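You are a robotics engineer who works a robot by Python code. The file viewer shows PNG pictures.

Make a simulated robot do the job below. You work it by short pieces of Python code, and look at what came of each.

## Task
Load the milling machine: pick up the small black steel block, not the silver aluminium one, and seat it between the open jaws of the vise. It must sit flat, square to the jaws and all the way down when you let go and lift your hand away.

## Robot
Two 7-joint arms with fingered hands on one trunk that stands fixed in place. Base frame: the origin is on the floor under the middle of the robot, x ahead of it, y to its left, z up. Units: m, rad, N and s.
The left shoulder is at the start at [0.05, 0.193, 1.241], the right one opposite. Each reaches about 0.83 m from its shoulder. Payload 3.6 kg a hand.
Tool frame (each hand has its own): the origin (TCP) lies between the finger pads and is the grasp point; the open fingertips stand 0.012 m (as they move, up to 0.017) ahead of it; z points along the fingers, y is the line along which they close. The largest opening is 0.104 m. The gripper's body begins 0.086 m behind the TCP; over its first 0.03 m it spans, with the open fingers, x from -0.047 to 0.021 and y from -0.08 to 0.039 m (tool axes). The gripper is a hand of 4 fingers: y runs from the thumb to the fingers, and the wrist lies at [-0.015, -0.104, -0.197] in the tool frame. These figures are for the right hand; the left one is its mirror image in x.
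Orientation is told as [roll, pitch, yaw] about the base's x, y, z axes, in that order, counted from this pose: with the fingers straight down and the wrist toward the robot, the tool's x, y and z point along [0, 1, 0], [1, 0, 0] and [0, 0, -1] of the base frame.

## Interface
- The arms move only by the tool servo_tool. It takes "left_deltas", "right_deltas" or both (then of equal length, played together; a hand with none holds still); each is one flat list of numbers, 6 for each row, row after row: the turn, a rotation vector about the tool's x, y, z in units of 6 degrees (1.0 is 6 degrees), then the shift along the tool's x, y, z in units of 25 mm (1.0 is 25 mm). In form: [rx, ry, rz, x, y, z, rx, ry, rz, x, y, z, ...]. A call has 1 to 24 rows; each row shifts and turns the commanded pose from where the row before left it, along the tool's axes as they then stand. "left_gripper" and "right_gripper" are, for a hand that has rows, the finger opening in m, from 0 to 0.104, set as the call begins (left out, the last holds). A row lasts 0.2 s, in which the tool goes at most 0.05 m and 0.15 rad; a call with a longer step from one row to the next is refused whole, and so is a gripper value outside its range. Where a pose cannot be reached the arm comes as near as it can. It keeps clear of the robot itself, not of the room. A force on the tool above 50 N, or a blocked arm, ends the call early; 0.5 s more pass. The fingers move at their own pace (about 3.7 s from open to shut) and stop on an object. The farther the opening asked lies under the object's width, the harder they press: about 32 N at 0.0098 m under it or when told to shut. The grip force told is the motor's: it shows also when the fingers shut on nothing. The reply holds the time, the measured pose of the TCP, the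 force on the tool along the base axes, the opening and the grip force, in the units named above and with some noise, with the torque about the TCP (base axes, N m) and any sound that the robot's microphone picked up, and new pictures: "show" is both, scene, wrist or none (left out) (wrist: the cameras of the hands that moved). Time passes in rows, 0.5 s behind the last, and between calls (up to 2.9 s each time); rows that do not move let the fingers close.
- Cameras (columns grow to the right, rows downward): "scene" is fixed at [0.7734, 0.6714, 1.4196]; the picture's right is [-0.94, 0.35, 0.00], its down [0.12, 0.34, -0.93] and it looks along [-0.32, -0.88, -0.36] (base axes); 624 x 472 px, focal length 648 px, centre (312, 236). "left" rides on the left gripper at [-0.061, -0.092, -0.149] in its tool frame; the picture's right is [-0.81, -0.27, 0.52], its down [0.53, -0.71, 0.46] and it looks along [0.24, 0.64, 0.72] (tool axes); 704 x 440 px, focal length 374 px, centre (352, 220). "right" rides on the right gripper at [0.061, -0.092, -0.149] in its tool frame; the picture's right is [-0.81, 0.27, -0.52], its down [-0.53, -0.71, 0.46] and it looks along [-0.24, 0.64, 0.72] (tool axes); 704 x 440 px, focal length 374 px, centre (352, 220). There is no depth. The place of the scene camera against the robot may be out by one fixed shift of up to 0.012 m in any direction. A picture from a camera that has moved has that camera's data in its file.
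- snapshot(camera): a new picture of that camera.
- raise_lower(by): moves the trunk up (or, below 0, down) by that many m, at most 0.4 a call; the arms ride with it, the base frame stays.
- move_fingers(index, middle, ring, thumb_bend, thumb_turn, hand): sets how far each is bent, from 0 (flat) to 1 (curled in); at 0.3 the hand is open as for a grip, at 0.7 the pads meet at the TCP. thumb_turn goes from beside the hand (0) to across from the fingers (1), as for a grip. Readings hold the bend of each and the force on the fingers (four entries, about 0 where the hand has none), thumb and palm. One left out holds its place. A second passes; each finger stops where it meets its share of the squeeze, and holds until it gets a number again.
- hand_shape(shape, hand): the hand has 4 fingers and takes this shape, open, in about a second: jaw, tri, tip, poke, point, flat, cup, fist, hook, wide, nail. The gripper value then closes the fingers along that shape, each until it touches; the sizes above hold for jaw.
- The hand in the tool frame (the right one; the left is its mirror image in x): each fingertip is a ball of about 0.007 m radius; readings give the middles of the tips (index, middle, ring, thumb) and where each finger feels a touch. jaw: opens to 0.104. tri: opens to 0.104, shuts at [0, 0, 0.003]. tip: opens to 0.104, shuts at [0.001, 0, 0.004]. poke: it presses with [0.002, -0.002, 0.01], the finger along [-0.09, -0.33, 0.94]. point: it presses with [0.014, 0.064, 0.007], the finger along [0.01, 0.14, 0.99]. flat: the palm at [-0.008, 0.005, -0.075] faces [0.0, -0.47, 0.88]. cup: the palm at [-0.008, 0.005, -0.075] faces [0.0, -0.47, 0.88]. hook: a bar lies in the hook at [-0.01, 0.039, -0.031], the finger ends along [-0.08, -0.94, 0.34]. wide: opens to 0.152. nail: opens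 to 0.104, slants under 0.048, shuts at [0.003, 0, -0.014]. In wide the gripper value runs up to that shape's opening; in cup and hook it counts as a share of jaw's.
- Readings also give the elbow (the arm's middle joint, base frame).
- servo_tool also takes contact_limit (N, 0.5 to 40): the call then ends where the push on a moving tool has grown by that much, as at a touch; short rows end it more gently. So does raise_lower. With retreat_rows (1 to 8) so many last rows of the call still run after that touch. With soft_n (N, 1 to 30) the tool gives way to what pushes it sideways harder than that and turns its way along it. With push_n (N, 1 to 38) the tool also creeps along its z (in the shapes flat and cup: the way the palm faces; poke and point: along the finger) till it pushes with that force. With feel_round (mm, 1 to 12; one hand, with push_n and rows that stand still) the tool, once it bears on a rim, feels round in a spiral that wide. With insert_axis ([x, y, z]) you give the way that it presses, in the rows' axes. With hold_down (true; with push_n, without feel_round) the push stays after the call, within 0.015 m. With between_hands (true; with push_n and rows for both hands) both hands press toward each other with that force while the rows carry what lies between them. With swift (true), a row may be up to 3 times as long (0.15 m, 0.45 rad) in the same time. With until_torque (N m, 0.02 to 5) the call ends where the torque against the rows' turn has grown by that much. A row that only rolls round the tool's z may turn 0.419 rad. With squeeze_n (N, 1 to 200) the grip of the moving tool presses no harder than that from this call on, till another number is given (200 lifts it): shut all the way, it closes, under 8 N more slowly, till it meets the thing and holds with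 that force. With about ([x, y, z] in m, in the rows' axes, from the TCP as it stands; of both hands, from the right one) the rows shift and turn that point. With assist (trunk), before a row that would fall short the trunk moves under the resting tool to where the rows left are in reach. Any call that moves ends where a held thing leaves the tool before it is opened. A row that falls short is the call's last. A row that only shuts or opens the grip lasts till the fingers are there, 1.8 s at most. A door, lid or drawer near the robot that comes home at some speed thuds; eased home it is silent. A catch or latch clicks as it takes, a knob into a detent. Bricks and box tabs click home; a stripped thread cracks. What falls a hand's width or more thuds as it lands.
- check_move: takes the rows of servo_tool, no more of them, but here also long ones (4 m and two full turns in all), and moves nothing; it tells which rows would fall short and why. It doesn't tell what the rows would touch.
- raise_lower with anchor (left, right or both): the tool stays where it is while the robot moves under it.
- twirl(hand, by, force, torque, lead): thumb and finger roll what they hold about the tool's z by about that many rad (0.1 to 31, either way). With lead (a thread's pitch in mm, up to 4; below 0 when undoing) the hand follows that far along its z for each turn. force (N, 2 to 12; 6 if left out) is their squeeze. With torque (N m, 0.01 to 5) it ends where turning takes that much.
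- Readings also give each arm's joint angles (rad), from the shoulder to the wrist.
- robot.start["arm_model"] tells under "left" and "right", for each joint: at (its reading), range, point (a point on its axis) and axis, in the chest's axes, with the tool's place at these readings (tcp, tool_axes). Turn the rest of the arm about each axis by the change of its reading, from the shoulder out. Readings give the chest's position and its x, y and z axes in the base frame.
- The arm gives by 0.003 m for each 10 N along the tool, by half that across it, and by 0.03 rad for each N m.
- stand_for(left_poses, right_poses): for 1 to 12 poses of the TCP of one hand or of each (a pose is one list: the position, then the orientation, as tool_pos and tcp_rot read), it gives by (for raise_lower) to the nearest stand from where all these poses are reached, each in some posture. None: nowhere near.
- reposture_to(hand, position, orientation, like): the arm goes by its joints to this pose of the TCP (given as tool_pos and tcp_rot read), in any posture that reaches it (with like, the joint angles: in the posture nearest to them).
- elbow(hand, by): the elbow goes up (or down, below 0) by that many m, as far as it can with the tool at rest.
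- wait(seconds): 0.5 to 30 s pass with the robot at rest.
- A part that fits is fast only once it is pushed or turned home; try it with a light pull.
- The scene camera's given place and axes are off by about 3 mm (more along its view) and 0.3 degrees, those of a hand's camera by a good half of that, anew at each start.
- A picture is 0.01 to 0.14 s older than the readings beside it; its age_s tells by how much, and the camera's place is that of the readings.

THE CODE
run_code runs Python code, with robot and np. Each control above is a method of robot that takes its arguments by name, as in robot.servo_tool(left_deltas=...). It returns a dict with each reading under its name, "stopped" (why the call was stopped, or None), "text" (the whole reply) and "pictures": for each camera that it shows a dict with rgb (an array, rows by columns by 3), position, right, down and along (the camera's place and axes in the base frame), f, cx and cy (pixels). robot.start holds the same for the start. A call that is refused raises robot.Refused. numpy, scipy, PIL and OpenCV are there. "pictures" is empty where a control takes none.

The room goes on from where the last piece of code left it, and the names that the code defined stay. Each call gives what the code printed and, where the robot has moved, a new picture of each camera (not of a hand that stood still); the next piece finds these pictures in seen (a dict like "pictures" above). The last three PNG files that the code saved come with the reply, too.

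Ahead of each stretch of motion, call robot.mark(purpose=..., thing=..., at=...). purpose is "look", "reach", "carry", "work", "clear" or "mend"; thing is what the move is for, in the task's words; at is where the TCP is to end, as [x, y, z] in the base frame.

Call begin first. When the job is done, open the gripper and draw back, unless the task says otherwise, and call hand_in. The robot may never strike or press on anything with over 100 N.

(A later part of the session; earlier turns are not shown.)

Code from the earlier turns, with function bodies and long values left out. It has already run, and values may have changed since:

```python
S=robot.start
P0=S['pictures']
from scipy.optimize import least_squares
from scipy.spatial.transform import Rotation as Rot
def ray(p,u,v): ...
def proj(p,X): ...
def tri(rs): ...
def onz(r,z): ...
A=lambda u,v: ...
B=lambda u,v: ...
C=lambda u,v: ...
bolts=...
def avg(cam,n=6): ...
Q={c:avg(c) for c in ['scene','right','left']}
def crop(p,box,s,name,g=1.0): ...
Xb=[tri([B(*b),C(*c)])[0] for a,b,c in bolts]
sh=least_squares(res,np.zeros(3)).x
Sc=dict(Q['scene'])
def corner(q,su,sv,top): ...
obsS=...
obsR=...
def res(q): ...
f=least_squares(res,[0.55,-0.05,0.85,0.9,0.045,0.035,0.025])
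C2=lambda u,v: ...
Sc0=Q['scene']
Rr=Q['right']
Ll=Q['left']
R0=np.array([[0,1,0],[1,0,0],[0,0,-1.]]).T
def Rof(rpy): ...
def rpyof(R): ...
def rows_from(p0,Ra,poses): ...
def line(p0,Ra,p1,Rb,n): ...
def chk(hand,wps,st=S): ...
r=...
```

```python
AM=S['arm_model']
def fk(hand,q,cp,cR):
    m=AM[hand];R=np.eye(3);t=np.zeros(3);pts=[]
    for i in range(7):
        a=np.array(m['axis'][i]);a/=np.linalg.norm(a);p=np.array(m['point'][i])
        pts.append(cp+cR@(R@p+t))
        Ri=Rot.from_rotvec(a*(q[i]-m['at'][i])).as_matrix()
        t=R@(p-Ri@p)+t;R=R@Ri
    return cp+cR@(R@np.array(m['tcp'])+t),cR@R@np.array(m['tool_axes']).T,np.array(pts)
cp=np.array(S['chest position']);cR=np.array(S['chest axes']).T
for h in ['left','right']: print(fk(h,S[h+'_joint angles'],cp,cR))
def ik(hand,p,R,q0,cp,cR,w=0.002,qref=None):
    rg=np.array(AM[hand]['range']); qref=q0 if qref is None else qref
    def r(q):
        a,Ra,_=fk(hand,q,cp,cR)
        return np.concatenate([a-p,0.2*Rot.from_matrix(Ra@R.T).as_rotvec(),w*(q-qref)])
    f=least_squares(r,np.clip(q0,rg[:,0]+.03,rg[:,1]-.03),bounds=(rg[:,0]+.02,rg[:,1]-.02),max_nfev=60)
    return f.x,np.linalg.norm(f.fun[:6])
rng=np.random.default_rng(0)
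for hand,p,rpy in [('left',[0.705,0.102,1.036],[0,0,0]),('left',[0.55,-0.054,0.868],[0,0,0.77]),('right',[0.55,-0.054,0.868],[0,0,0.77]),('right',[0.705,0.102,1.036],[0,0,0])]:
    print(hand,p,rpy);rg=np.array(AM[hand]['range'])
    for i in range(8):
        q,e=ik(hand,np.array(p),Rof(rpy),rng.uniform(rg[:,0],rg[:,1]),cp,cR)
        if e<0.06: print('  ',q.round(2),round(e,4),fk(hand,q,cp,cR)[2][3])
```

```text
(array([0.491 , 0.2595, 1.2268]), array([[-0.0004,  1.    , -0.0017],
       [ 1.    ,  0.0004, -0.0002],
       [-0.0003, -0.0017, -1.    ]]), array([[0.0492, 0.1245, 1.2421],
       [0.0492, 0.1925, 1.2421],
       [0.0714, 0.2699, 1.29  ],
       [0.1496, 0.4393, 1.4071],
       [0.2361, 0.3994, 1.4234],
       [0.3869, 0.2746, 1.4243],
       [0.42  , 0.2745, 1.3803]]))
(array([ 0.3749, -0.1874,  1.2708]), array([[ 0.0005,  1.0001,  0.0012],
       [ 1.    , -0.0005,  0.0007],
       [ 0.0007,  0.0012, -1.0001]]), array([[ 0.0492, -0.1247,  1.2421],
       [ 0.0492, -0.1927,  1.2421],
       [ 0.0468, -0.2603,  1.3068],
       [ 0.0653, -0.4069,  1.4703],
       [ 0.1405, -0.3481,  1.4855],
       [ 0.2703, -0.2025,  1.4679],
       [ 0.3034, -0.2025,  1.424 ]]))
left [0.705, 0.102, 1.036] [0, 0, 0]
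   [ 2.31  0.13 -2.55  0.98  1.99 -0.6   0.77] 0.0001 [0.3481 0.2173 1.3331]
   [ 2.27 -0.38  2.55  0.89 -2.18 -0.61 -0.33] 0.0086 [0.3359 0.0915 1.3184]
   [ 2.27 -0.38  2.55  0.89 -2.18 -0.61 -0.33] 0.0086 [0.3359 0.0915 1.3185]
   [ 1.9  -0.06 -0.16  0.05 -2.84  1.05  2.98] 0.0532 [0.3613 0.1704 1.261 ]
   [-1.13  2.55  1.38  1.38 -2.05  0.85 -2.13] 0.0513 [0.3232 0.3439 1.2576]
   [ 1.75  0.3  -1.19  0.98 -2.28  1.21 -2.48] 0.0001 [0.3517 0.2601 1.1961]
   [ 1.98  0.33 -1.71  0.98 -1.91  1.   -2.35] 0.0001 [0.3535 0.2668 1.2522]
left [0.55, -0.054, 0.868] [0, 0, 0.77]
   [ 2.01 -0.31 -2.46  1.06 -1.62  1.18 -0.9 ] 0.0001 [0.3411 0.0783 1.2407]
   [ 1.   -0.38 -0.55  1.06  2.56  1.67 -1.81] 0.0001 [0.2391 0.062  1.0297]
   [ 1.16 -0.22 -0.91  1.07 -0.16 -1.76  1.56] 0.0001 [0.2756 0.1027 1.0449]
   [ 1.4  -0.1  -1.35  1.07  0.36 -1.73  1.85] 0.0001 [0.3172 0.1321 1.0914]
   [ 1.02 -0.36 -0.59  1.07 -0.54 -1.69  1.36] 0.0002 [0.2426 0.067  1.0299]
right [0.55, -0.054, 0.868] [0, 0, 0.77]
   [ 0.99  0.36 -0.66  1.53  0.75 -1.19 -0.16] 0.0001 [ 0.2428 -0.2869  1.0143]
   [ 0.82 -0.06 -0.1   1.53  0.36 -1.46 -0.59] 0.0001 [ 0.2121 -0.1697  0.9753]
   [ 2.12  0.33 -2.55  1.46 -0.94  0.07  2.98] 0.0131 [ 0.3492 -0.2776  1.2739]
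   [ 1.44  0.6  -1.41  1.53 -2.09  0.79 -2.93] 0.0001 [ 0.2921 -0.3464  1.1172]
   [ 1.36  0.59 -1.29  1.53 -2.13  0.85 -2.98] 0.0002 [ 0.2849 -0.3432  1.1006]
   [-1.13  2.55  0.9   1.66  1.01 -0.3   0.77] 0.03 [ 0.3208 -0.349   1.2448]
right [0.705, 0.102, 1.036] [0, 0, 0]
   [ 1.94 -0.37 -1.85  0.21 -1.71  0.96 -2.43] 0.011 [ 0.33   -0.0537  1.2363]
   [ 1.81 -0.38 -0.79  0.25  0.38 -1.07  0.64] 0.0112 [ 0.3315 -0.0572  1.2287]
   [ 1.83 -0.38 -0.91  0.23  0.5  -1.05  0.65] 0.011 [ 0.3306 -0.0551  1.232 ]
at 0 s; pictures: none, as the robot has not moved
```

```python
qs=np.array(S['left_joint angles'])
def sim(p,rpy,seed):
    q,e=ik('left',np.array(p),Rof(rpy),np.array(seed),cp,cR,w=0.0005)
    print('target',p,rpy,'q',q.round(2),round(e,4))
    for t in np.linspace(0,1,9):
        a,Ra,pts=fk('left',qs+(q-qs)*t,cp,cR)
        print('   ',round(t,2),a.round(3),rpyof(Ra).round(2),'elb',pts[3].round(2),'wr',pts[5].round(2))
    return q
for p,rpy in [([0.55,-0.054,0.99],[0,0,0.77]),([0.54,0.03,1.10],[0,0,0.55])]:
    for seed in ([1.7,0,-1.5,1.3,0.5,-1.7,1.7],[1.2,0,-0.8,1.3,0.0,-1.7,1.5],[2.1,0,-2.0,1.3,1.0,-1.4,1.9]):
        sim(p,rpy,seed)
for poses in ([[0.55,-0.054,0.99,0,0,0.77]],[[0.55,-0.054,0.877,0,0,0.77]],[[0.54,0.03,1.10,0,0,0.55]],[[0.705,0.102,1.045,0,0,0]]):
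    print(poses,robot.stand_for(left_poses=poses)['text'])
chk('left',[([0.55,-0.054,0.98],[0,0,0.77],8),([0.55,-0.054,0.877],[0,0,0.77],3)]);
```

```text
target [0.55, -0.054, 0.99] [0, 0, 0.77] q [ 1.66 -0.05 -1.37  1.25  0.63 -1.93  1.88] 0.0
    0.0 [0.491 0.259 1.227] [-0.  0.  0.] elb [0.15 0.44 1.41] wr [0.39 0.27 1.42]
    0.12 [0.479 0.397 1.2  ] [-0.16  0.03  0.43] elb [0.1  0.48 1.34] wr [0.37 0.4  1.4 ]
    0.25 [0.456 0.468 1.118] [-0.29  0.21  0.74] elb [0.08 0.5  1.26] wr [0.36 0.48 1.32]
    0.38 [0.453 0.458 1.015] [-0.33  0.44  0.92] elb [0.09 0.5  1.18] wr [0.38 0.49 1.22]
    0.5 [0.472 0.379 0.93 ] [-0.28  0.63  1.  ] elb [0.14 0.46 1.11] wr [0.43 0.44 1.14]
    0.62 [0.501 0.261 0.887] [-0.16  0.71  1.01] elb [0.21 0.4  1.07] wr [0.49 0.32 1.1 ]
    0.75 [0.525 0.137 0.888] [-0.04  0.63  0.96] elb [0.28 0.32 1.07] wr [0.52 0.18 1.11]
    0.88 [0.54  0.031 0.925] [0.02 0.39 0.87] elb [0.33 0.24 1.11] wr [0.52 0.02 1.15]
    1.0 [ 0.55  -0.054  0.99 ] [-0.   -0.    0.77] elb [0.35 0.15 1.16] wr [ 0.46 -0.12  1.19]
target [0.55, -0.054, 0.99] [0, 0, 0.77] q [ 1.56 -0.08 -1.23  1.25  0.45 -1.99  1.78] 0.0
    0.0 [0.491 0.259 1.227] [-0.  0.  0.] elb [0.15 0.44 1.41] wr [0.39 0.27 1.42]
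    0.12 [0.48  0.4   1.201] [-0.14  0.02  0.42] elb [0.1  0.48 1.34] wr [0.37 0.4  1.4 ]
    0.25 [0.456 0.477 1.12 ] [-0.26  0.17  0.74] elb [0.08 0.5  1.26] wr [0.36 0.48 1.32]
    0.38 [0.449 0.475 1.014] [-0.29  0.39  0.93] elb [0.09 0.5  1.17] wr [0.38 0.5  1.22]
    0.5 [0.467 0.402 0.924] [-0.23  0.57  1.02] elb [0.14 0.46 1.1 ] wr [0.42 0.44 1.14]
    0.62 [0.498 0.286 0.877] [-0.12  0.65  1.03] elb [0.2  0.4  1.06] wr [0.48 0.34 1.09]
    0.75 [0.526 0.16  0.877] [-0.02  0.58  0.98] elb [0.27 0.32 1.06] wr [0.52 0.19 1.1 ]
    0.88 [0.544 0.044 0.918] [0.03 0.36 0.87] elb [0.32 0.23 1.09] wr [0.52 0.03 1.14]
    1.0 [ 0.55  -0.054  0.99 ] [-0.    0.    0.77] elb [0.34 0.14 1.14] wr [ 0.46 -0.12  1.19]
target [0.55, -0.054, 0.99] [0, 0, 0.77] q [ 2.03 -0.07 -1.9   1.26  1.21 -1.61  2.12] 0.0
    0.0 [0.491 0.259 1.227] [-0.  0.  0.] elb [0.15 0.44 1.41] wr [0.39 0.27 1.42]
    0.12 [0.476 0.387 1.195] [-0.25  0.08  0.45] elb [0.09 0.49 1.34] wr [0.37 0.4  1.39]
    0.25 [0.461 0.434 1.111] [-0.45  0.33  0.72] elb [0.08 0.5  1.26] wr [0.36 0.48 1.31]
    0.38 [0.471 0.391 1.015] [-0.55  0.62  0.82] elb [0.1  0.49 1.17] wr [0.39 0.48 1.21]
    0.5 [0.496 0.279 0.95 ] [-0.54  0.86  0.81] elb [0.17 0.45 1.12] wr [0.45 0.4  1.14]
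    0.62 [0.511 0.144 0.927] [-0.38  0.94  0.81] elb [0.25 0.39 1.1 ] wr [0.5  0.26 1.12]
    0.75 [0.51  0.031 0.928] [-0.15  0.82  0.83] elb [0.32 0.31 1.13] wr [0.52 0.11 1.14]
    0.88 [ 0.516 -0.033  0.943] [-0.01  0.49  0.81] elb [0.36 0.23 1.19] wr [ 0.5  -0.02  1.17]
    1.0 [ 0.55  -0.054  0.99 ] [-0.    0.    0.77] elb [0.36 0.14 1.26] wr [ 0.46 -0.12  1.19]
target [0.54, 0.03, 1.1] [0, 0, 0.55] q [ 1.84  0.29 -1.28  1.67  0.84 -1.99  1.67] 0.0
    0.0 [0.491 0.259 1.227] [-0.  0.  0.] elb [0.15 0.44 1.41] wr [0.39 0.27 1.42]
    0.12 [0.471 0.374 1.212] [-0.12  0.02  0.35] elb [0.1  0.48 1.36] wr [0.36 0.37 1.41]
    0.25 [0.45  0.433 1.16 ] [-0.24  0.13  0.6 ] elb [0.08 0.5  1.29] wr [0.35 0.44 1.36]
    0.38 [0.448 0.431 1.091] [-0.32  0.3   0.72] elb [0.09 0.5  1.22] wr [0.36 0.46 1.3 ]
    0.5 [0.468 0.376 1.036] [-0.35  0.44  0.75] elb [0.13 0.48 1.16] wr [0.4  0.42 1.24]
    0.62 [0.497 0.288 1.012] [-0.31  0.52  0.71] elb [0.19 0.45 1.13] wr [0.45 0.35 1.22]
    0.75 [0.522 0.19  1.019] [-0.23  0.47  0.65] elb [0.26 0.39 1.13] wr [0.48 0.23 1.23]
    0.88 [0.536 0.101 1.051] [-0.11  0.3   0.6 ] elb [0.32 0.33 1.16] wr [0.48 0.11 1.27]
    1.0 [0.54 0.03 1.1 ] [ 0.   -0.    0.55] elb [0.36 0.25 1.22] wr [ 0.44 -0.01  1.3 ]
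target [0.54, 0.03, 1.1] [0, 0, 0.55] q [ 1.14 -0.38 -0.3   1.71 -0.67 -1.99  0.54] 0.0201
    0.0 [0.491 0.259 1.227] [-0.  0.  0.] elb [0.15 0.44 1.41] wr [0.39 0.27 1.42]
    0.12 [0.488 0.401 1.216] [ 0.02 -0.12  0.24] elb [0.1  0.49 1.33] wr [0.36 0.38 1.4 ]
    0.25 [0.467 0.498 1.158] [-0.   -0.14  0.46] elb [0.08 0.5  1.24] wr [0.34 0.45 1.34]
    0.38 [0.456 0.532 1.07 ] [-0.02 -0.1   0.62] elb [0.08 0.49 1.14] wr [0.34 0.48 1.26]
    0.5 [0.468 0.501 0.985] [-0.02 -0.02  0.7 ] elb [0.11 0.44 1.06] wr [0.37 0.45 1.18]
    0.62 [0.501 0.415 0.934] [-0.02  0.05  0.71] elb [0.16 0.36 1.  ] wr [0.42 0.37 1.14]
    0.75 [0.54  0.294 0.934] [-0.01  0.07  0.66] elb [0.21 0.27 0.99] wr [0.46 0.25 1.14]
    0.88 [0.563 0.16  0.991] [-0.01  0.04  0.59] elb [0.25 0.17 1.01] wr [0.47 0.12 1.19]
    1.0 [0.549 0.033 1.092] [-0.03 -0.06  0.52] elb [0.27 0.07 1.06] wr [ 0.44 -0.01  1.28]
target [0.54, 0.03, 1.1] [0, 0, 0.55] q [ 2.29  0.29 -1.85  1.67  1.29 -1.58  1.9 ] 0.0
    0.0 [0.491 0.259 1.227] [-0.  0.  0.] elb [0.15 0.44 1.41] wr [0.39 0.27 1.42]
    0.12 [0.471 0.367 1.212] [-0.2   0.04  0.37] elb [0.09 0.48 1.36] wr [0.36 0.38 1.41]
    0.25 [0.456 0.409 1.159] [-0.4   0.19  0.59] elb [0.07 0.5  1.29] wr [0.35 0.45 1.35]
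    0.38 [0.466 0.379 1.097] [-0.55  0.4   0.65] elb [0.09 0.5  1.22] wr [0.37 0.45 1.29]
    0.5 [0.493 0.295 1.058] [-0.62  0.56  0.58] elb [0.15 0.48 1.17] wr [0.42 0.4  1.24]
    0.62 [0.513 0.188 1.048] [-0.58  0.64  0.49] elb [0.22 0.44 1.16] wr [0.46 0.3  1.24]
    0.75 [0.518 0.093 1.055] [-0.42  0.58  0.47] elb [0.29 0.39 1.2 ] wr [0.48 0.18 1.26]
    0.88 [0.52  0.038 1.068] [-0.19  0.37  0.5 ] elb [0.33 0.32 1.26] wr [0.47 0.07 1.28]
    1.0 [0.54 0.03 1.1 ] [ 0.   -0.    0.55] elb [0.34 0.25 1.34] wr [ 0.44 -0.01  1.3 ]
[[0.55, -0.054, 0.99, 0, 0, 0.77]] by: -0.1
[[0.55, -0.054, 0.877, 0, 0, 0.77]] by: -0.2
[[0.54, 0.03, 1.1, 0, 0, 0.55]] by: 0.0
[[0.705, 0.102, 1.045, 0, 0, 0]] by: -0.1
left left hand would fall short: row 5, 6, 7, 8, 9, 10, 11 (row 5: joint 2 at its end (1 is at the shoulder); short by 0.041 m and 0.087 rad; another posture of the arm reaches the last pose; with assist the robot looks for a place from which the rows are in reach)
left fingertips at the last pose, as now bent (base frame): [[0.598, -0.017, 0.874], [0.587, -0.004, 0.873], [0.575, 0.008, 0.877], [0.51, -0.095, 0.875]]
at 0 s; pictures: scene
```

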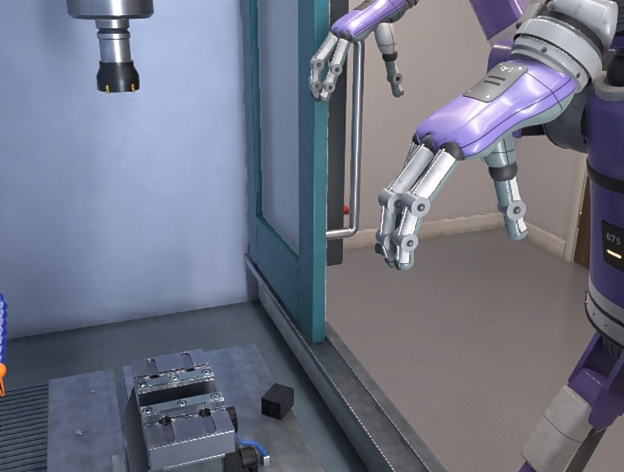

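```python
for z in [0.70,0.75,0.78,0.80]:
    print(z,'chute R',onz(ray(Rr,124,279),z),'chute L',onz(ray(Ll,546,374),z),'right wall',onz(ray(Sc0,247,301),z),onz(ray(Sc0,10,339),z))
def onx(r,x):
    o,d=r;return o+d*(x-o[0])/d[0]
for x in [0.95,1.0,1.05,1.1]:
    print(x,'col L',onx(ray(Ll,395,163),x),onx(ray(Ll,416,153),x),'col R',onx(ray(Rr,170,0),x),onx(ray(Rr,199,0),x),'corner',onx(ray(Ll,216,340),x))
print('table left',onz(ray(Ll,327,268),0.853),onz(ray(Ll,340,305),0.853))
crop(Ll,(0,220,352,440),3,'a.png',1.0)
crop(Ll,(352,220,704,440),3,'b.png',1.0)
```

```text
0.7 chute R [ 0.5208 -0.0193  0.7   ] chute L [0.5178 0.2243 0.7   ] right wall [ 0.4312 -0.7152  0.7   ] [ 0.963  -0.7171  0.7   ]
0.75 chute R [ 0.5043 -0.0267  0.75  ] chute L [0.509  0.2224 0.75  ] right wall [ 0.455  -0.6188  0.75  ] [ 0.9498 -0.6206  0.75  ]
0.78 chute R [ 0.4944 -0.0312  0.78  ] chute L [0.5037 0.2213 0.78  ] right wall [ 0.4692 -0.561   0.78  ] [ 0.9419 -0.5627  0.78  ]
0.8 chute R [ 0.4878 -0.0342  0.8   ] chute L [0.5002 0.2206 0.8   ] right wall [ 0.4788 -0.5225  0.8   ] [ 0.9366 -0.5241  0.8   ]
0.95 col L [0.95   0.2528 0.8306] [0.95   0.2071 0.8205] col R [0.95   0.2054 0.9141] [0.95   0.1541 0.9535] corner [0.95   0.9591 0.6467]
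1.0 col L [1.     0.2577 0.7811] [1.     0.2078 0.7701] col R [1.     0.2303 0.8762] [1.     0.1751 0.9185] corner [1.     1.028  0.5806]
1.05 col L [1.05   0.2625 0.7316] [1.05   0.2085 0.7196] col R [1.05   0.2552 0.8382] [1.05   0.1962 0.8836] corner [1.05   1.0969 0.5144]
1.1 col L [1.1    0.2673 0.6821] [1.1    0.2092 0.6692] col R [1.1    0.2801 0.8003] [1.1    0.2172 0.8486] corner [1.1    1.1658 0.4482]
table left [0.7983 0.4561 0.853 ] [0.7155 0.452  0.853 ]
at 0 s; pictures: a.png, b.png
```

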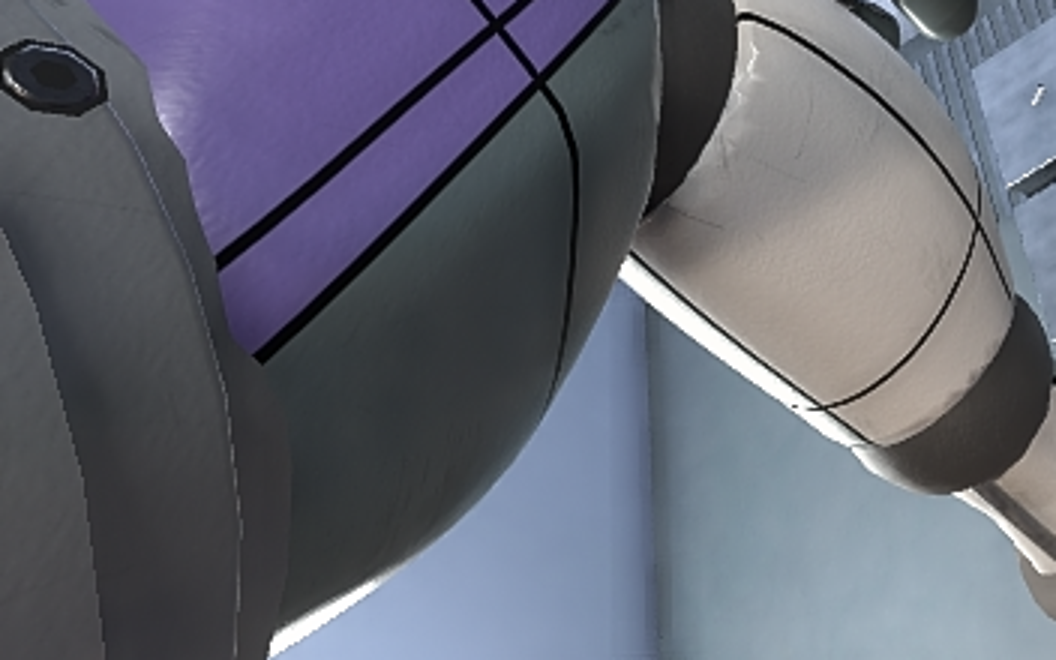

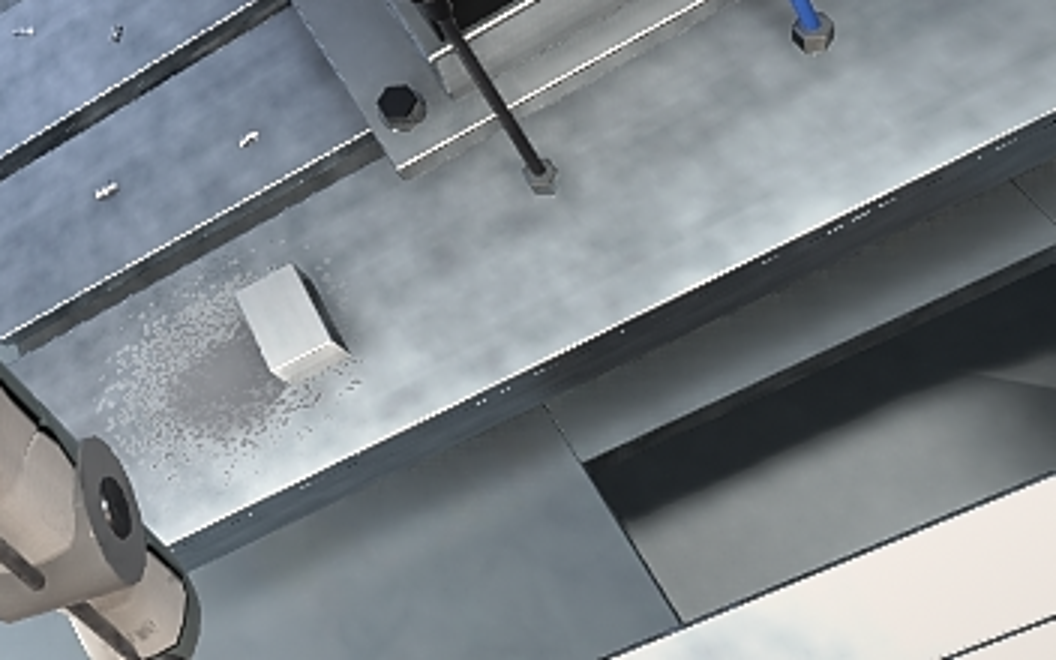

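```python
def ony(r,y):
    o,d=r;return o+d*(y-o[1])/d[1]
for z in (0.82,0.84,0.86): print('door foot',onz(ray(Rr,238,380),z),onz(ray(Rr,232,394),z))
for y in (-0.27,-0.29): print('handle',ony(ray(Sc0,353,226),y),ony(ray(Sc0,359,45),y),ony(ray(Sc0,327,234),y))
def rv(a,th):
    K=np.array([[0,-a[2],a[1]],[a[2],0,-a[0]],[-a[1],a[0],0]]);return np.eye(3)+np.sin(th)*K+(1-np.cos(th))*K@K
AX={h:np.array(AM[h]['axis'])/np.linalg.norm(AM[h]['axis'],axis=1)[:,None] for h in AM};PT={h:np.array(AM[h]['point']) for h in AM}
def fk(hand,q,cp,cR):
    m=AM[hand];R=np.eye(3);t=np.zeros(3);pts=[]
    for i in range(7):
        p=PT[hand][i];pts.append(R@p+t)
        Ri=rv(AX[hand][i],q[i]-m['at'][i]);t=R@(p-Ri@p)+t;R=R@Ri
    return cp+cR@(R@np.array(m['tcp'])+t),cR@R@np.array(m['tool_axes']).T,cp+np.array(pts)@cR.T
HS=np.array([[0.011,0.06,-0.01,0.03],[0.011,0.05,-0.06,0.035],[0.012,0.0,-0.10,0.04],[0.012,-0.05,-0.135,0.045],[0,-0.06,-0.005,0.012],[0,-0.055,-0.05,0.02],[-0.061,-0.092,-0.149,0.03]])
def spheres(hand,q,cp=cp,cR=cR):
    a,Ra,pts=fk(hand,q,cp,cR);h=HS.copy()
    if hand=='right':h[:,0]*=-1
    c=list(a+h[:,:3]@Ra.T)+[pts[3]+(pts[5]-pts[3])*t for t in (0,.33,.66,1)]+[pts[6]]
    return np.array(c),np.concatenate([h[:,3],[.06,.055,.05,.05,.05]]),a,Ra
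cRt,rRt,_,_=spheres('right',S['right_joint angles'])
BOX={'doorL':([0.395,0.45,0.8],[0.43,1,2]),'handleL':([0.33,0.47,0.97],[0.40,0.50,1.45]),'doorR':([0.395,-1,0.8],[0.43,-0.245,2]),'vise':([0.63,0.02,0.8],[0.76,0.185,1.025]),'table':([0.36,-1,0],[1,1,0.885])}
def clear(q):
    c,r,a,Ra=spheres('left',q);o={}
    for k,(lo,hi) in BOX.items(): o[k]=np.min(np.linalg.norm(c-np.clip(c,lo,hi),axis=1)-r)
    o['right']=np.min(np.linalg.norm(c[:,None]-cRt[None],axis=2)-r[:,None]-rRt[None])
    lo,hi=np.array([-0.2,-0.13,0.7]),np.array([0.16,0.13,1.6]);o['body']=np.min(np.linalg.norm(c-np.clip(c,lo,hi),axis=1)-r)
    return o,a
def pathinfo(qa,qb,n=15):
    L=[clear(qa+(qb-qa)*t) for t in np.linspace(0,1,n)]
    o={k:min(l[0][k] for l in L) for k in L[0][0]};T=np.array([l[1] for l in L])
    d=T[-1]-T[0];s=np.clip((T-T[0])@d/(d@d),0,1);dev=np.linalg.norm(T-T[0]-s[:,None]*d,axis=1).max()
    return o,dev,min(T[0,2],T[-1,2])-T[:,2].min(),np.linalg.norm(np.diff(T,axis=0),axis=1).sum()
out=[]
for p in ([0.50,0.08,1.10],[0.45,0.10,1.10],[0.42,0.10,1.10],[0.40,0.12,1.12],[0.45,0.08,1.15],[0.38,0.12,1.08]):
  for rpy in ([0,0,-0.4],[0,0,0.0],[0,-0.3,0.0],[0,0,0.3]):
    for seed in ([1.5,0.6,-1.0,2.0,0.9,-1.7,1.2],[2.0,0.6,-1.6,2.0,1.3,-1.5,1.4],[2.6,0.6,-2.2,2.0,1.6,-1.2,1.4]):
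        q,e=ik('left',np.array(p),Rof(rpy),np.array(seed),cp,cR,w=0.0005)
        if e>0.002: continue
        o,dev,sink,Ln=pathinfo(qs,q);out.append((min(o.values()),p,rpy,q,o,dev,sink,Ln))
out.sort(key=lambda t:-t[0])
for t in out[:22]: print(round(t[0],3),t[1],t[2],t[3].round(2),{k:round(float(v),3) for k,v in t[4].items() if v<0.08},np.round(t[5:],3))
```

```text
door foot [ 0.427  -0.2522  0.82  ] [ 0.4068 -0.2531  0.82  ]
door foot [ 0.4222 -0.248   0.84  ] [ 0.4026 -0.2488  0.84  ]
door foot [ 0.4174 -0.2438  0.86  ] [ 0.3985 -0.2446  0.86  ]
handle [ 0.3523 -0.27    1.0394] [ 0.3496 -0.27    1.3341] [ 0.3995 -0.27    1.0312]
handle [ 0.3433 -0.29    1.0314] [ 0.3406 -0.29    1.3323] [ 0.3915 -0.29    1.023 ]
0.025 [0.4, 0.12, 1.12] [0, 0, -0.4] [ 1.54  0.9  -0.81  2.4   1.19 -1.67  0.89] {'doorL': 0.025, 'handleL': 0.031} [0.146 0.017 0.423]
0.019 [0.4, 0.12, 1.12] [0, 0, -0.4] [ 2.11  1.05 -1.45  2.4   1.29 -1.32  1.01] {'doorL': 0.019, 'handleL': 0.034} [0.133 0.    0.413]
0.014 [0.42, 0.1, 1.1] [0, 0, -0.4] [ 1.53  0.83 -0.89  2.34  1.09 -1.65  0.89] {'doorL': 0.014, 'handleL': 0.03} [0.159 0.019 0.47 ]
0.012 [0.4, 0.12, 1.12] [0, 0, 0.0] [ 2.16  0.91 -1.49  2.43  1.21 -1.6   1.51] {'doorL': 0.012, 'handleL': 0.027} [0.143 0.01  0.426]
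0.011 [0.4, 0.12, 1.12] [0, 0, 0.0] [ 1.61  0.76 -0.9   2.43  1.05 -1.97  1.33] {'doorL': 0.011, 'handleL': 0.031} [0.166 0.033 0.458]
0.011 [0.38, 0.12, 1.08] [0, 0, 0.3] [ 2.63  0.67 -2.12  2.49  1.24 -1.4   2.1 ] {'doorL': 0.011, 'handleL': 0.028, 'body': 0.067} [0.13  0.002 0.503]
0.011 [0.4, 0.12, 1.12] [0, 0, -0.4] [ 2.73  0.97 -2.14  2.4   1.36 -0.98  1.11] {'doorL': 0.011, 'handleL': 0.024} [0.123 0.    0.438]
0.011 [0.42, 0.1, 1.1] [0, 0, -0.4] [ 2.07  0.96 -1.51  2.34  1.2  -1.29  1.05] {'doorL': 0.011, 'handleL': 0.027} [0.141 0.    0.452]
0.009 [0.4, 0.12, 1.12] [0, 0, 0.0] [ 2.75  0.81 -2.14  2.43  1.3  -1.2   1.64] {'doorL': 0.009, 'handleL': 0.027} [0.123 0.    0.461]
0.008 [0.4, 0.12, 1.12] [0, 0, 0.3] [ 2.77  0.66 -2.14  2.4   1.38 -1.33  1.97] {'doorL': 0.008, 'handleL': 0.023} [0.12  0.005 0.493]
0.007 [0.38, 0.12, 1.08] [0, 0, 0.3] [ 2.05  0.78 -1.54  2.49  1.12 -1.83  1.93] {'doorL': 0.007, 'handleL': 0.022, 'body': 0.067} [0.159 0.015 0.455]
0.005 [0.42, 0.1, 1.1] [0, 0, -0.4] [ 2.65  0.86 -2.16  2.34  1.27 -0.93  1.19] {'doorL': 0.005, 'handleL': 0.019} [0.127 0.    0.473]
0.004 [0.4, 0.12, 1.12] [0, 0, 0.3] [ 2.19  0.79 -1.53  2.4   1.24 -1.79  1.84] {'doorL': 0.004, 'handleL': 0.023} [0.149 0.02  0.438]
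0.003 [0.42, 0.1, 1.1] [0, 0, 0.0] [ 2.66  0.71 -2.14  2.36  1.23 -1.17  1.7 ] {'doorL': 0.003, 'handleL': 0.02} [0.128 0.    0.495]
0.003 [0.42, 0.1, 1.1] [0, 0, 0.0] [ 2.11  0.83 -1.54  2.36  1.12 -1.57  1.53] {'doorL': 0.003, 'handleL': 0.023} [0.151 0.011 0.466]
0.003 [0.42, 0.1, 1.1] [0, 0, 0.3] [ 2.68  0.57 -2.14  2.32  1.33 -1.31  2.01] {'doorL': 0.003, 'handleL': 0.017} [0.126 0.005 0.526]
0.002 [0.38, 0.12, 1.08] [0, 0, 0.3] [ 1.83  0.76 -1.31  2.49  1.05 -1.99  1.84] {'doorL': 0.002, 'handleL': 0.024, 'body': 0.067} [0.169 0.025 0.472]
0.002 [0.45, 0.1, 1.1] [0, 0, -0.4] [ 1.54  0.8  -0.91  2.23  1.07 -1.61  0.81] {'doorL': 0.002, 'handleL': 0.02} [0.163 0.022 0.491]
0.002 [0.4, 0.12, 1.12] [0, 0, 0.3] [ 1.92  0.75 -1.25  2.4   1.15 -1.99  1.76] {'doorL': 0.002, 'handleL': 0.022} [0.162 0.033 0.458]
0.001 [0.42, 0.1, 1.1] [0, 0, 0.0] [ 1.58  0.7  -0.97  2.36  0.94 -1.94  1.31] {'doorL': 0.001, 'handleL': 0.024} [0.179 0.036 0.507]
0.0 [0.45, 0.08, 1.15] [0, -0.3, 0.0] [ 2.67  0.66 -2.06  2.41  0.98 -1.31  1.87] {'doorL': 0.0, 'handleL': 0.023} [0.13  0.019 0.492]
-0.0 [0.45, 0.1, 1.1] [0, 0, -0.4] [ 2.06  0.93 -1.52  2.23  1.21 -1.26  0.97] {'doorL': -0.0, 'handleL': 0.016} [0.146 0.003 0.468]
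at 0 s; pictures: none, as the robot has not moved
```

```python
def track(q,poses):
    for p,R in poses: q,e=ik('left',p,R,q,cp,cR,w=0.004)
    return q,e
out=[]
pS=np.array(S['left_tool_pos'])
for pa in ([0.44,0.16,1.20],[0.40,0.18,1.20],[0.40,0.14,1.15],[0.36,0.18,1.17]):
  for ra in ([0,0,0],[0,0,-0.35]):
    qa,e=track(qs,line(pS,R0,pa,Rof(ra),5))
    print(pa,ra,qa.round(2),round(e,4),fk('left',qa,cp,cR)[2][3])
    for p in ([0.50,0.08,1.10],[0.45,0.10,1.10],[0.42,0.10,1.10]):
      for rpy in ([0,0,0.0],[0,0,0.3]):
        for seed in ([2.0,0.6,-1.6,2.0,1.3,-1.5,1.4],):
            q,e=ik('left',np.array(p),Rof(rpy),np.array(seed),cp,cR,w=0.0005)
            if e>0.002: continue
            o,dev,sink,Ln=pathinfo(qa,q);out.append((min(o.values()),(pa,ra),(p,rpy),q,o,dev,sink,Ln))
out.sort(key=lambda t:-t[0])
for t in out[:40]: print(round(t[0],3),t[1],t[2],t[3].round(2),{k:round(float(v),3) for k,v in t[4].items() if v<0.08},np.round(t[5:],3))
```

```text
[0.44, 0.16, 1.2] [0, 0, 0] [-0.06  2.34  0.79  2.19  1.63 -1.05  1.24] 0.0 [0.1636 0.4032 1.444 ]
[0.44, 0.16, 1.2] [0, 0, -0.35] [-0.12  2.21  0.83  2.15  1.74 -0.95  0.76] 0.0 [0.1601 0.4304 1.4133]
[0.4, 0.18, 1.2] [0, 0, 0] [ 0.04  2.2   0.77  2.33  1.64 -1.13  1.24] 0.0 [0.1319 0.432  1.4265]
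[0.4, 0.18, 1.2] [0, 0, -0.35] [-0.    2.07  0.8   2.28  1.74 -1.03  0.76] 0.0 [0.1275 0.4569 1.3909]
[0.4, 0.14, 1.15] [0, 0, 0] [-0.11  2.35  0.79  2.41  1.45 -1.04  1.52] 0.0 [0.1736 0.4003 1.441 ]
[0.4, 0.14, 1.15] [0, 0, -0.35] [-0.13  2.2   0.78  2.38  1.52 -0.9   1.04] 0.0 [0.1622 0.433  1.4082]
[0.36, 0.18, 1.17] [0, 0, 0] [ 0.08  2.14  0.74  2.49  1.58 -1.15  1.34] 0.0041 [0.1215 0.4453 1.4126]
[0.36, 0.18, 1.17] [0, 0, -0.35] [ 0.06  1.96  0.75  2.47  1.64 -1.07  0.87] 0.0 [0.1109 0.4737 1.3659]
0.025 ([0.36, 0.18, 1.17], [0, 0, -0.35]) ([0.5, 0.08, 1.1], [0, 0, 0.3]) [ 2.12  0.59 -1.6   2.    1.1  -1.65  1.68] {'doorL': 0.059, 'handleL': 0.025, 'body': 0.066} [0.099 0.013 0.34 ]
0.025 ([0.4, 0.18, 1.2], [0, 0, -0.35]) ([0.5, 0.08, 1.1], [0, 0, 0.3]) [ 2.12  0.59 -1.6   2.    1.1  -1.65  1.68] {'doorL': 0.057, 'handleL': 0.025, 'vise': 0.079} [0.133 0.016 0.412]
0.025 ([0.4, 0.14, 1.15], [0, 0, 0]) ([0.42, 0.1, 1.1], [0, 0, 0.0]) [ 2.11  0.83 -1.54  2.36  1.12 -1.57  1.53] {'doorL': 0.057, 'handleL': 0.025} [0.168 0.003 0.411]
0.024 ([0.44, 0.16, 1.2], [0, 0, 0]) ([0.42, 0.1, 1.1], [0, 0, 0.0]) [ 2.11  0.83 -1.54  2.36  1.12 -1.57  1.53] {'doorL': 0.033, 'handleL': 0.024} [0.179 0.002 0.459]
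0.024 ([0.4, 0.14, 1.15], [0, 0, 0]) ([0.45, 0.1, 1.1], [0, 0, 0.3]) [ 2.12  0.69 -1.58  2.22  1.13 -1.72  1.77] {'doorL': 0.036, 'handleL': 0.024} [0.182 0.015 0.452]
0.024 ([0.4, 0.14, 1.15], [0, 0, 0]) ([0.5, 0.08, 1.1], [0, 0, 0.0]) [ 2.1   0.69 -1.58  2.04  1.1  -1.46  1.37] {'doorL': 0.037, 'handleL': 0.024, 'vise': 0.075} [0.192 0.011 0.495]
0.024 ([0.36, 0.18, 1.17], [0, 0, 0]) ([0.5, 0.08, 1.1], [0, 0, 0.3]) [ 2.12  0.59 -1.6   2.    1.1  -1.65  1.68] {'doorL': 0.059, 'handleL': 0.024, 'body': 0.07} [0.122 0.011 0.391]
0.024 ([0.44, 0.16, 1.2], [0, 0, -0.35]) ([0.42, 0.1, 1.1], [0, 0, 0.3]) [ 2.13  0.71 -1.57  2.32  1.16 -1.77  1.85] {'doorL': 0.055, 'handleL': 0.024} [0.163 0.013 0.421]
0.024 ([0.4, 0.14, 1.15], [0, 0, -0.35]) ([0.42, 0.1, 1.1], [0, 0, 0.3]) [ 2.13  0.71 -1.57  2.32  1.16 -1.77  1.85] {'doorL': 0.062, 'handleL': 0.024} [0.144 0.014 0.365]
0.024 ([0.44, 0.16, 1.2], [0, 0, -0.35]) ([0.5, 0.08, 1.1], [0, 0, 0.0]) [ 2.1   0.69 -1.58  2.04  1.1  -1.46  1.37] {'doorL': 0.03, 'handleL': 0.024, 'vise': 0.072} [0.18  0.013 0.489]
0.024 ([0.4, 0.18, 1.2], [0, 0, 0]) ([0.42, 0.1, 1.1], [0, 0, 0.0]) [ 2.11  0.83 -1.54  2.36  1.12 -1.57  1.53] {'doorL': 0.066, 'handleL': 0.024} [0.126 0.    0.363]
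0.024 ([0.4, 0.14, 1.15], [0, 0, -0.35]) ([0.5, 0.08, 1.1], [0, 0, 0.0]) [ 2.1   0.69 -1.58  2.04  1.1  -1.46  1.37] {'doorL': 0.06, 'handleL': 0.024, 'vise': 0.075} [0.166 0.013 0.433]
0.024 ([0.4, 0.14, 1.15], [0, 0, -0.35]) ([0.5, 0.08, 1.1], [0, 0, 0.3]) [ 2.12  0.59 -1.6   2.    1.1  -1.65  1.68] {'doorL': 0.058, 'handleL': 0.024, 'vise': 0.074} [0.17  0.025 0.453]
0.024 ([0.44, 0.16, 1.2], [0, 0, -0.35]) ([0.42, 0.1, 1.1], [0, 0, 0.0]) [ 2.11  0.83 -1.54  2.36  1.12 -1.57  1.53] {'doorL': 0.063, 'handleL': 0.024} [0.159 0.004 0.408]
0.024 ([0.4, 0.18, 1.2], [0, 0, 0]) ([0.42, 0.1, 1.1], [0, 0, 0.3]) [ 2.13  0.71 -1.57  2.32  1.16 -1.77  1.85] {'doorL': 0.058, 'handleL': 0.024} [0.13  0.006 0.375]
0.024 ([0.4, 0.14, 1.15], [0, 0, -0.35]) ([0.42, 0.1, 1.1], [0, 0, 0.0]) [ 2.11  0.83 -1.54  2.36  1.12 -1.57  1.53] {'doorL': 0.066, 'handleL': 0.024} [0.141 0.005 0.348]
0.024 ([0.44, 0.16, 1.2], [0, 0, -0.35]) ([0.5, 0.08, 1.1], [0, 0, 0.3]) [ 2.12  0.59 -1.6   2.    1.1  -1.65  1.68] {'doorL': 0.025, 'handleL': 0.024, 'vise': 0.072} [0.185 0.024 0.507]
0.023 ([0.4, 0.14, 1.15], [0, 0, 0]) ([0.42, 0.1, 1.1], [0, 0, 0.3]) [ 2.13  0.71 -1.57  2.32  1.16 -1.77  1.85] {'doorL': 0.045, 'handleL': 0.023} [0.173 0.012 0.427]
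0.023 ([0.44, 0.16, 1.2], [0, 0, -0.35]) ([0.45, 0.1, 1.1], [0, 0, 0.3]) [ 2.12  0.69 -1.58  2.22  1.13 -1.72  1.77] {'doorL': 0.045, 'handleL': 0.023} [0.171 0.016 0.444]
0.023 ([0.36, 0.18, 1.17], [0, 0, 0]) ([0.42, 0.1, 1.1], [0, 0, 0.0]) [ 2.11  0.83 -1.54  2.36  1.12 -1.57  1.53] {'doorL': 0.066, 'handleL': 0.023, 'body': 0.07} [0.095 0.    0.297]
0.023 ([0.4, 0.14, 1.15], [0, 0, -0.35]) ([0.45, 0.1, 1.1], [0, 0, 0.3]) [ 2.12  0.69 -1.58  2.22  1.13 -1.72  1.77] {'doorL': 0.061, 'handleL': 0.023} [0.154 0.017 0.389]
0.023 ([0.4, 0.18, 1.2], [0, 0, 0]) ([0.5, 0.08, 1.1], [0, 0, 0.3]) [ 2.12  0.59 -1.6   2.    1.1  -1.65  1.68] {'doorL': 0.037, 'handleL': 0.023, 'vise': 0.079} [0.151 0.013 0.456]
0.023 ([0.4, 0.18, 1.2], [0, 0, 0]) ([0.5, 0.08, 1.1], [0, 0, 0.0]) [ 2.1   0.69 -1.58  2.04  1.1  -1.46  1.37] {'doorL': 0.047, 'handleL': 0.023, 'vise': 0.078} [0.145 0.004 0.439]
0.023 ([0.4, 0.18, 1.2], [0, 0, 0]) ([0.45, 0.1, 1.1], [0, 0, 0.3]) [ 2.12  0.69 -1.58  2.22  1.13 -1.72  1.77] {'doorL': 0.049, 'handleL': 0.023} [0.138 0.008 0.397]
0.023 ([0.4, 0.18, 1.2], [0, 0, -0.35]) ([0.42, 0.1, 1.1], [0, 0, 0.0]) [ 2.11  0.83 -1.54  2.36  1.12 -1.57  1.53] {'doorL': 0.066, 'handleL': 0.023} [0.109 0.001 0.319]
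0.023 ([0.4, 0.14, 1.15], [0, 0, 0]) ([0.45, 0.1, 1.1], [0, 0, 0.0]) [ 2.1   0.81 -1.55  2.25  1.11 -1.53  1.46] {'doorL': 0.049, 'handleL': 0.023} [0.177 0.005 0.434]
0.023 ([0.44, 0.16, 1.2], [0, 0, 0]) ([0.45, 0.1, 1.1], [0, 0, 0.0]) [ 2.1   0.81 -1.55  2.25  1.11 -1.53  1.46] {'doorL': 0.026, 'handleL': 0.023} [0.186 0.005 0.48 ]
0.023 ([0.36, 0.18, 1.17], [0, 0, 0]) ([0.42, 0.1, 1.1], [0, 0, 0.3]) [ 2.13  0.71 -1.57  2.32  1.16 -1.77  1.85] {'doorL': 0.062, 'handleL': 0.023, 'body': 0.07} [0.098 0.005 0.31 ]
0.023 ([0.36, 0.18, 1.17], [0, 0, 0]) ([0.5, 0.08, 1.1], [0, 0, 0.0]) [ 2.1   0.69 -1.58  2.04  1.1  -1.46  1.37] {'doorL': 0.06, 'handleL': 0.023, 'body': 0.07} [0.118 0.003 0.375]
0.023 ([0.36, 0.18, 1.17], [0, 0, -0.35]) ([0.42, 0.1, 1.1], [0, 0, 0.0]) [ 2.11  0.83 -1.54  2.36  1.12 -1.57  1.53] {'doorL': 0.066, 'handleL': 0.023, 'body': 0.066} [0.072 0.001 0.246]
0.022 ([0.4, 0.18, 1.2], [0, 0, -0.35]) ([0.5, 0.08, 1.1], [0, 0, 0.0]) [ 2.1   0.69 -1.58  2.04  1.1  -1.46  1.37] {'doorL': 0.06, 'handleL': 0.022, 'vise': 0.078} [0.128 0.006 0.395]
0.022 ([0.4, 0.18, 1.2], [0, 0, -0.35]) ([0.42, 0.1, 1.1], [0, 0, 0.3]) [ 2.13  0.71 -1.57  2.32  1.16 -1.77  1.85] {'doorL': 0.061, 'handleL': 0.022} [0.112 0.008 0.333]
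0.022 ([0.36, 0.18, 1.17], [0, 0, 0]) ([0.45, 0.1, 1.1], [0, 0, 0.3]) [ 2.12  0.69 -1.58  2.22  1.13 -1.72  1.77] {'doorL': 0.061, 'handleL': 0.022, 'body': 0.07} [0.107 0.007 0.332]
0.022 ([0.4, 0.18, 1.2], [0, 0, 0]) ([0.45, 0.1, 1.1], [0, 0, 0.0]) [ 2.1   0.81 -1.55  2.25  1.11 -1.53  1.46] {'doorL': 0.06, 'handleL': 0.022} [0.133 0.001 0.383]
0.022 ([0.44, 0.16, 1.2], [0, 0, -0.35]) ([0.45, 0.1, 1.1], [0, 0, 0.0]) [ 2.1   0.81 -1.55  2.25  1.11 -1.53  1.46] {'doorL': 0.052, 'handleL': 0.022} [0.167 0.007 0.429]
0.022 ([0.4, 0.14, 1.15], [0, 0, -0.35]) ([0.45, 0.1, 1.1], [0, 0, 0.0]) [ 2.1   0.81 -1.55  2.25  1.11 -1.53  1.46] {'doorL': 0.064, 'handleL': 0.022} [0.15  0.007 0.371]
0.022 ([0.36, 0.18, 1.17], [0, 0, 0]) ([0.45, 0.1, 1.1], [0, 0, 0.0]) [ 2.1   0.81 -1.55  2.25  1.11 -1.53  1.46] {'doorL': 0.064, 'handleL': 0.022, 'body': 0.07} [0.103 0.001 0.318]
0.022 ([0.4, 0.14, 1.15], [0, 0, 0]) ([0.5, 0.08, 1.1], [0, 0, 0.3]) [ 2.12  0.59 -1.6   2.    1.1  -1.65  1.68] {'doorL': 0.022, 'handleL': 0.023, 'vise': 0.075} [0.198 0.022 0.517]
0.022 ([0.4, 0.18, 1.2], [0, 0, -0.35]) ([0.45, 0.1, 1.1], [0, 0, 0.3]) [ 2.12  0.69 -1.58  2.22  1.13 -1.72  1.77] {'doorL': 0.06, 'handleL': 0.022} [0.12  0.01  0.353]
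0.022 ([0.44, 0.16, 1.2], [0, 0, 0]) ([0.42, 0.1, 1.1], [0, 0, 0.3]) [ 2.13  0.71 -1.57  2.32  1.16 -1.77  1.85] {'doorL': 0.022, 'handleL': 0.024} [0.184 0.011 0.472]
at 0 s; pictures: none, as the robot has not moved
```

```python
qa,e=track(qs,line(pS,R0,[0.40,0.18,1.19],Rof([0,0,-0.3]),5))
qb,e=ik('left',np.array([0.48,0.08,1.10]),Rof([0,0,0.2]),np.array([2.0,0.6,-1.6,2.0,1.3,-1.5,1.4]),cp,cR,w=0.0005)
print(qa,qb,e)
for t in np.linspace(0,1,11):
    q=qa+(qb-qa)*t;c,r,a,Ra=spheres('left',q);pts=fk('left',q,cp,cR)[2]
    lo,hi=BOX['handleL'];d=np.linalg.norm(c-np.clip(c,lo,hi),axis=1)-r;i=d.argmin()
    print(round(t,1),a.round(3),rpyof(Ra).round(2),'elb',pts[3].round(2),'wr',pts[5].round(3),i,c[i].round(3),d[i].round(3),{k:round(float(v),3) for k,v in clear(q)[0].items()})
print(pathinfo(qa,qb))
chk('left',[([0.40,0.18,1.19],[0,0,-0.3],5)]);
```

```text
[-0.0043  2.0771  0.7749  2.3134  1.6789 -1.0282  0.8539] [ 2.114   0.6444 -1.5854  2.0962  1.0991 -1.6265  1.6301] 7.457704061604728e-07
0.0 [0.4  0.18 1.19] [-0.   0.  -0.3] elb [0.13 0.46 1.39] wr [0.305 0.225 1.387] 8 [0.187 0.379 1.391] 0.114 {'doorL': 0.16, 'handleL': 0.114, 'doorR': 0.377, 'vise': 0.214, 'table': 0.285, 'right': 0.227, 'body': 0.105}
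0.1 [0.408 0.24  1.19 ] [-0.09 -0.02 -0.06] elb [0.09 0.48 1.36] wr [0.301 0.279 1.383] 9 [0.23  0.347 1.376] 0.108 {'doorL': 0.137, 'handleL': 0.108, 'doorR': 0.421, 'vise': 0.217, 'table': 0.286, 'right': 0.275, 'body': 0.134}
0.2 [0.41  0.28  1.178] [-0.2  -0.01  0.13] elb [0.07 0.5  1.32] wr [0.299 0.32  1.367] 9 [0.222 0.38  1.351] 0.091 {'doorL': 0.098, 'handleL': 0.091, 'doorR': 0.459, 'vise': 0.225, 'table': 0.271, 'right': 0.317, 'body': 0.165}
0.3 [0.414 0.294 1.155] [-0.32  0.05  0.25] elb [0.07 0.5  1.27] wr [0.303 0.345 1.343] 9 [0.224 0.399 1.32 ] 0.078 {'doorL': 0.073, 'handleL': 0.078, 'doorR': 0.481, 'vise': 0.22, 'table': 0.244, 'right': 0.345, 'body': 0.19}
0.4 [0.422 0.284 1.131] [-0.41  0.12  0.3 ] elb [0.09 0.5  1.23] wr [0.316 0.349 1.317] 9 [0.238 0.401 1.288] 0.065 {'doorL': 0.07, 'handleL': 0.065, 'doorR': 0.483, 'vise': 0.197, 'table': 0.213, 'right': 0.356, 'body': 0.206}
0.5 [0.434 0.254 1.111] [-0.47  0.19  0.3 ] elb [0.12 0.5  1.2 ] wr [0.337 0.331 1.296] 9 [0.263 0.387 1.264] 0.057 {'doorL': 0.083, 'handleL': 0.057, 'doorR': 0.464, 'vise': 0.161, 'table': 0.188, 'right': 0.348, 'body': 0.214}
0.6 [0.447 0.21  1.097] [-0.48  0.24  0.27] elb [0.16 0.48 1.18] wr [0.359 0.294 1.285] 8 [0.227 0.418 1.217] 0.061 {'doorL': 0.089, 'handleL': 0.061, 'doorR': 0.425, 'vise': 0.124, 'table': 0.172, 'right': 0.323, 'body': 0.208}
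0.7 [0.456 0.162 1.091] [-0.43  0.25  0.23] elb [0.21 0.46 1.18] wr [0.377 0.243 1.284] 8 [0.264 0.386 1.218] 0.052 {'doorL': 0.091, 'handleL': 0.052, 'doorR': 0.373, 'vise': 0.102, 'table': 0.165, 'right': 0.284, 'body': 0.195}
0.8 [0.462 0.12  1.089] [-0.33  0.22  0.2 ] elb [0.25 0.43 1.2 ] wr [0.386 0.184 1.29 ] 7 [0.254 0.427 1.205] 0.028 {'doorL': 0.083, 'handleL': 0.028, 'doorR': 0.315, 'vise': 0.096, 'table': 0.167, 'right': 0.239, 'body': 0.177}
0.9 [0.468 0.091 1.091] [-0.18  0.14  0.19] elb [0.29 0.39 1.24] wr [0.384 0.125 1.296] 7 [0.29  0.393 1.241] 0.027 {'doorL': 0.06, 'handleL': 0.027, 'doorR': 0.26, 'vise': 0.094, 'table': 0.176, 'right': 0.186, 'body': 0.16}
1.0 [0.48 0.08 1.1 ] [0.  0.  0.2] elb [0.31 0.36 1.29] wr [0.375 0.074 1.297] 7 [0.312 0.357 1.29 ] 0.055 {'doorL': 0.065, 'handleL': 0.055, 'doorR': 0.217, 'vise': 0.096, 'table': 0.195, 'right': 0.146, 'body': 0.147}
({'doorL': np.float64(0.05810558164856505), 'handleL': np.float64(0.02219003292925187), 'doorR': np.float64(0.21693822384766284), 'vise': np.float64(0.0935918361398653), 'table': np.float64(0.16509325947128176), 'right': np.float64(0.14556481209343555), 'body': np.float64(0.1054167594078042)}, np.float64(0.1229955310535345), np.float64(0.010772686031339518), np.float64(0.38462224010963736))
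left every row is in reach
left fingertips at the last pose, as now bent (base frame): [[0.455, 0.157, 1.187], [0.461, 0.173, 1.186], [0.467, 0.189, 1.19], [0.345, 0.197, 1.188]]
at 0 s; pictures: scene
```

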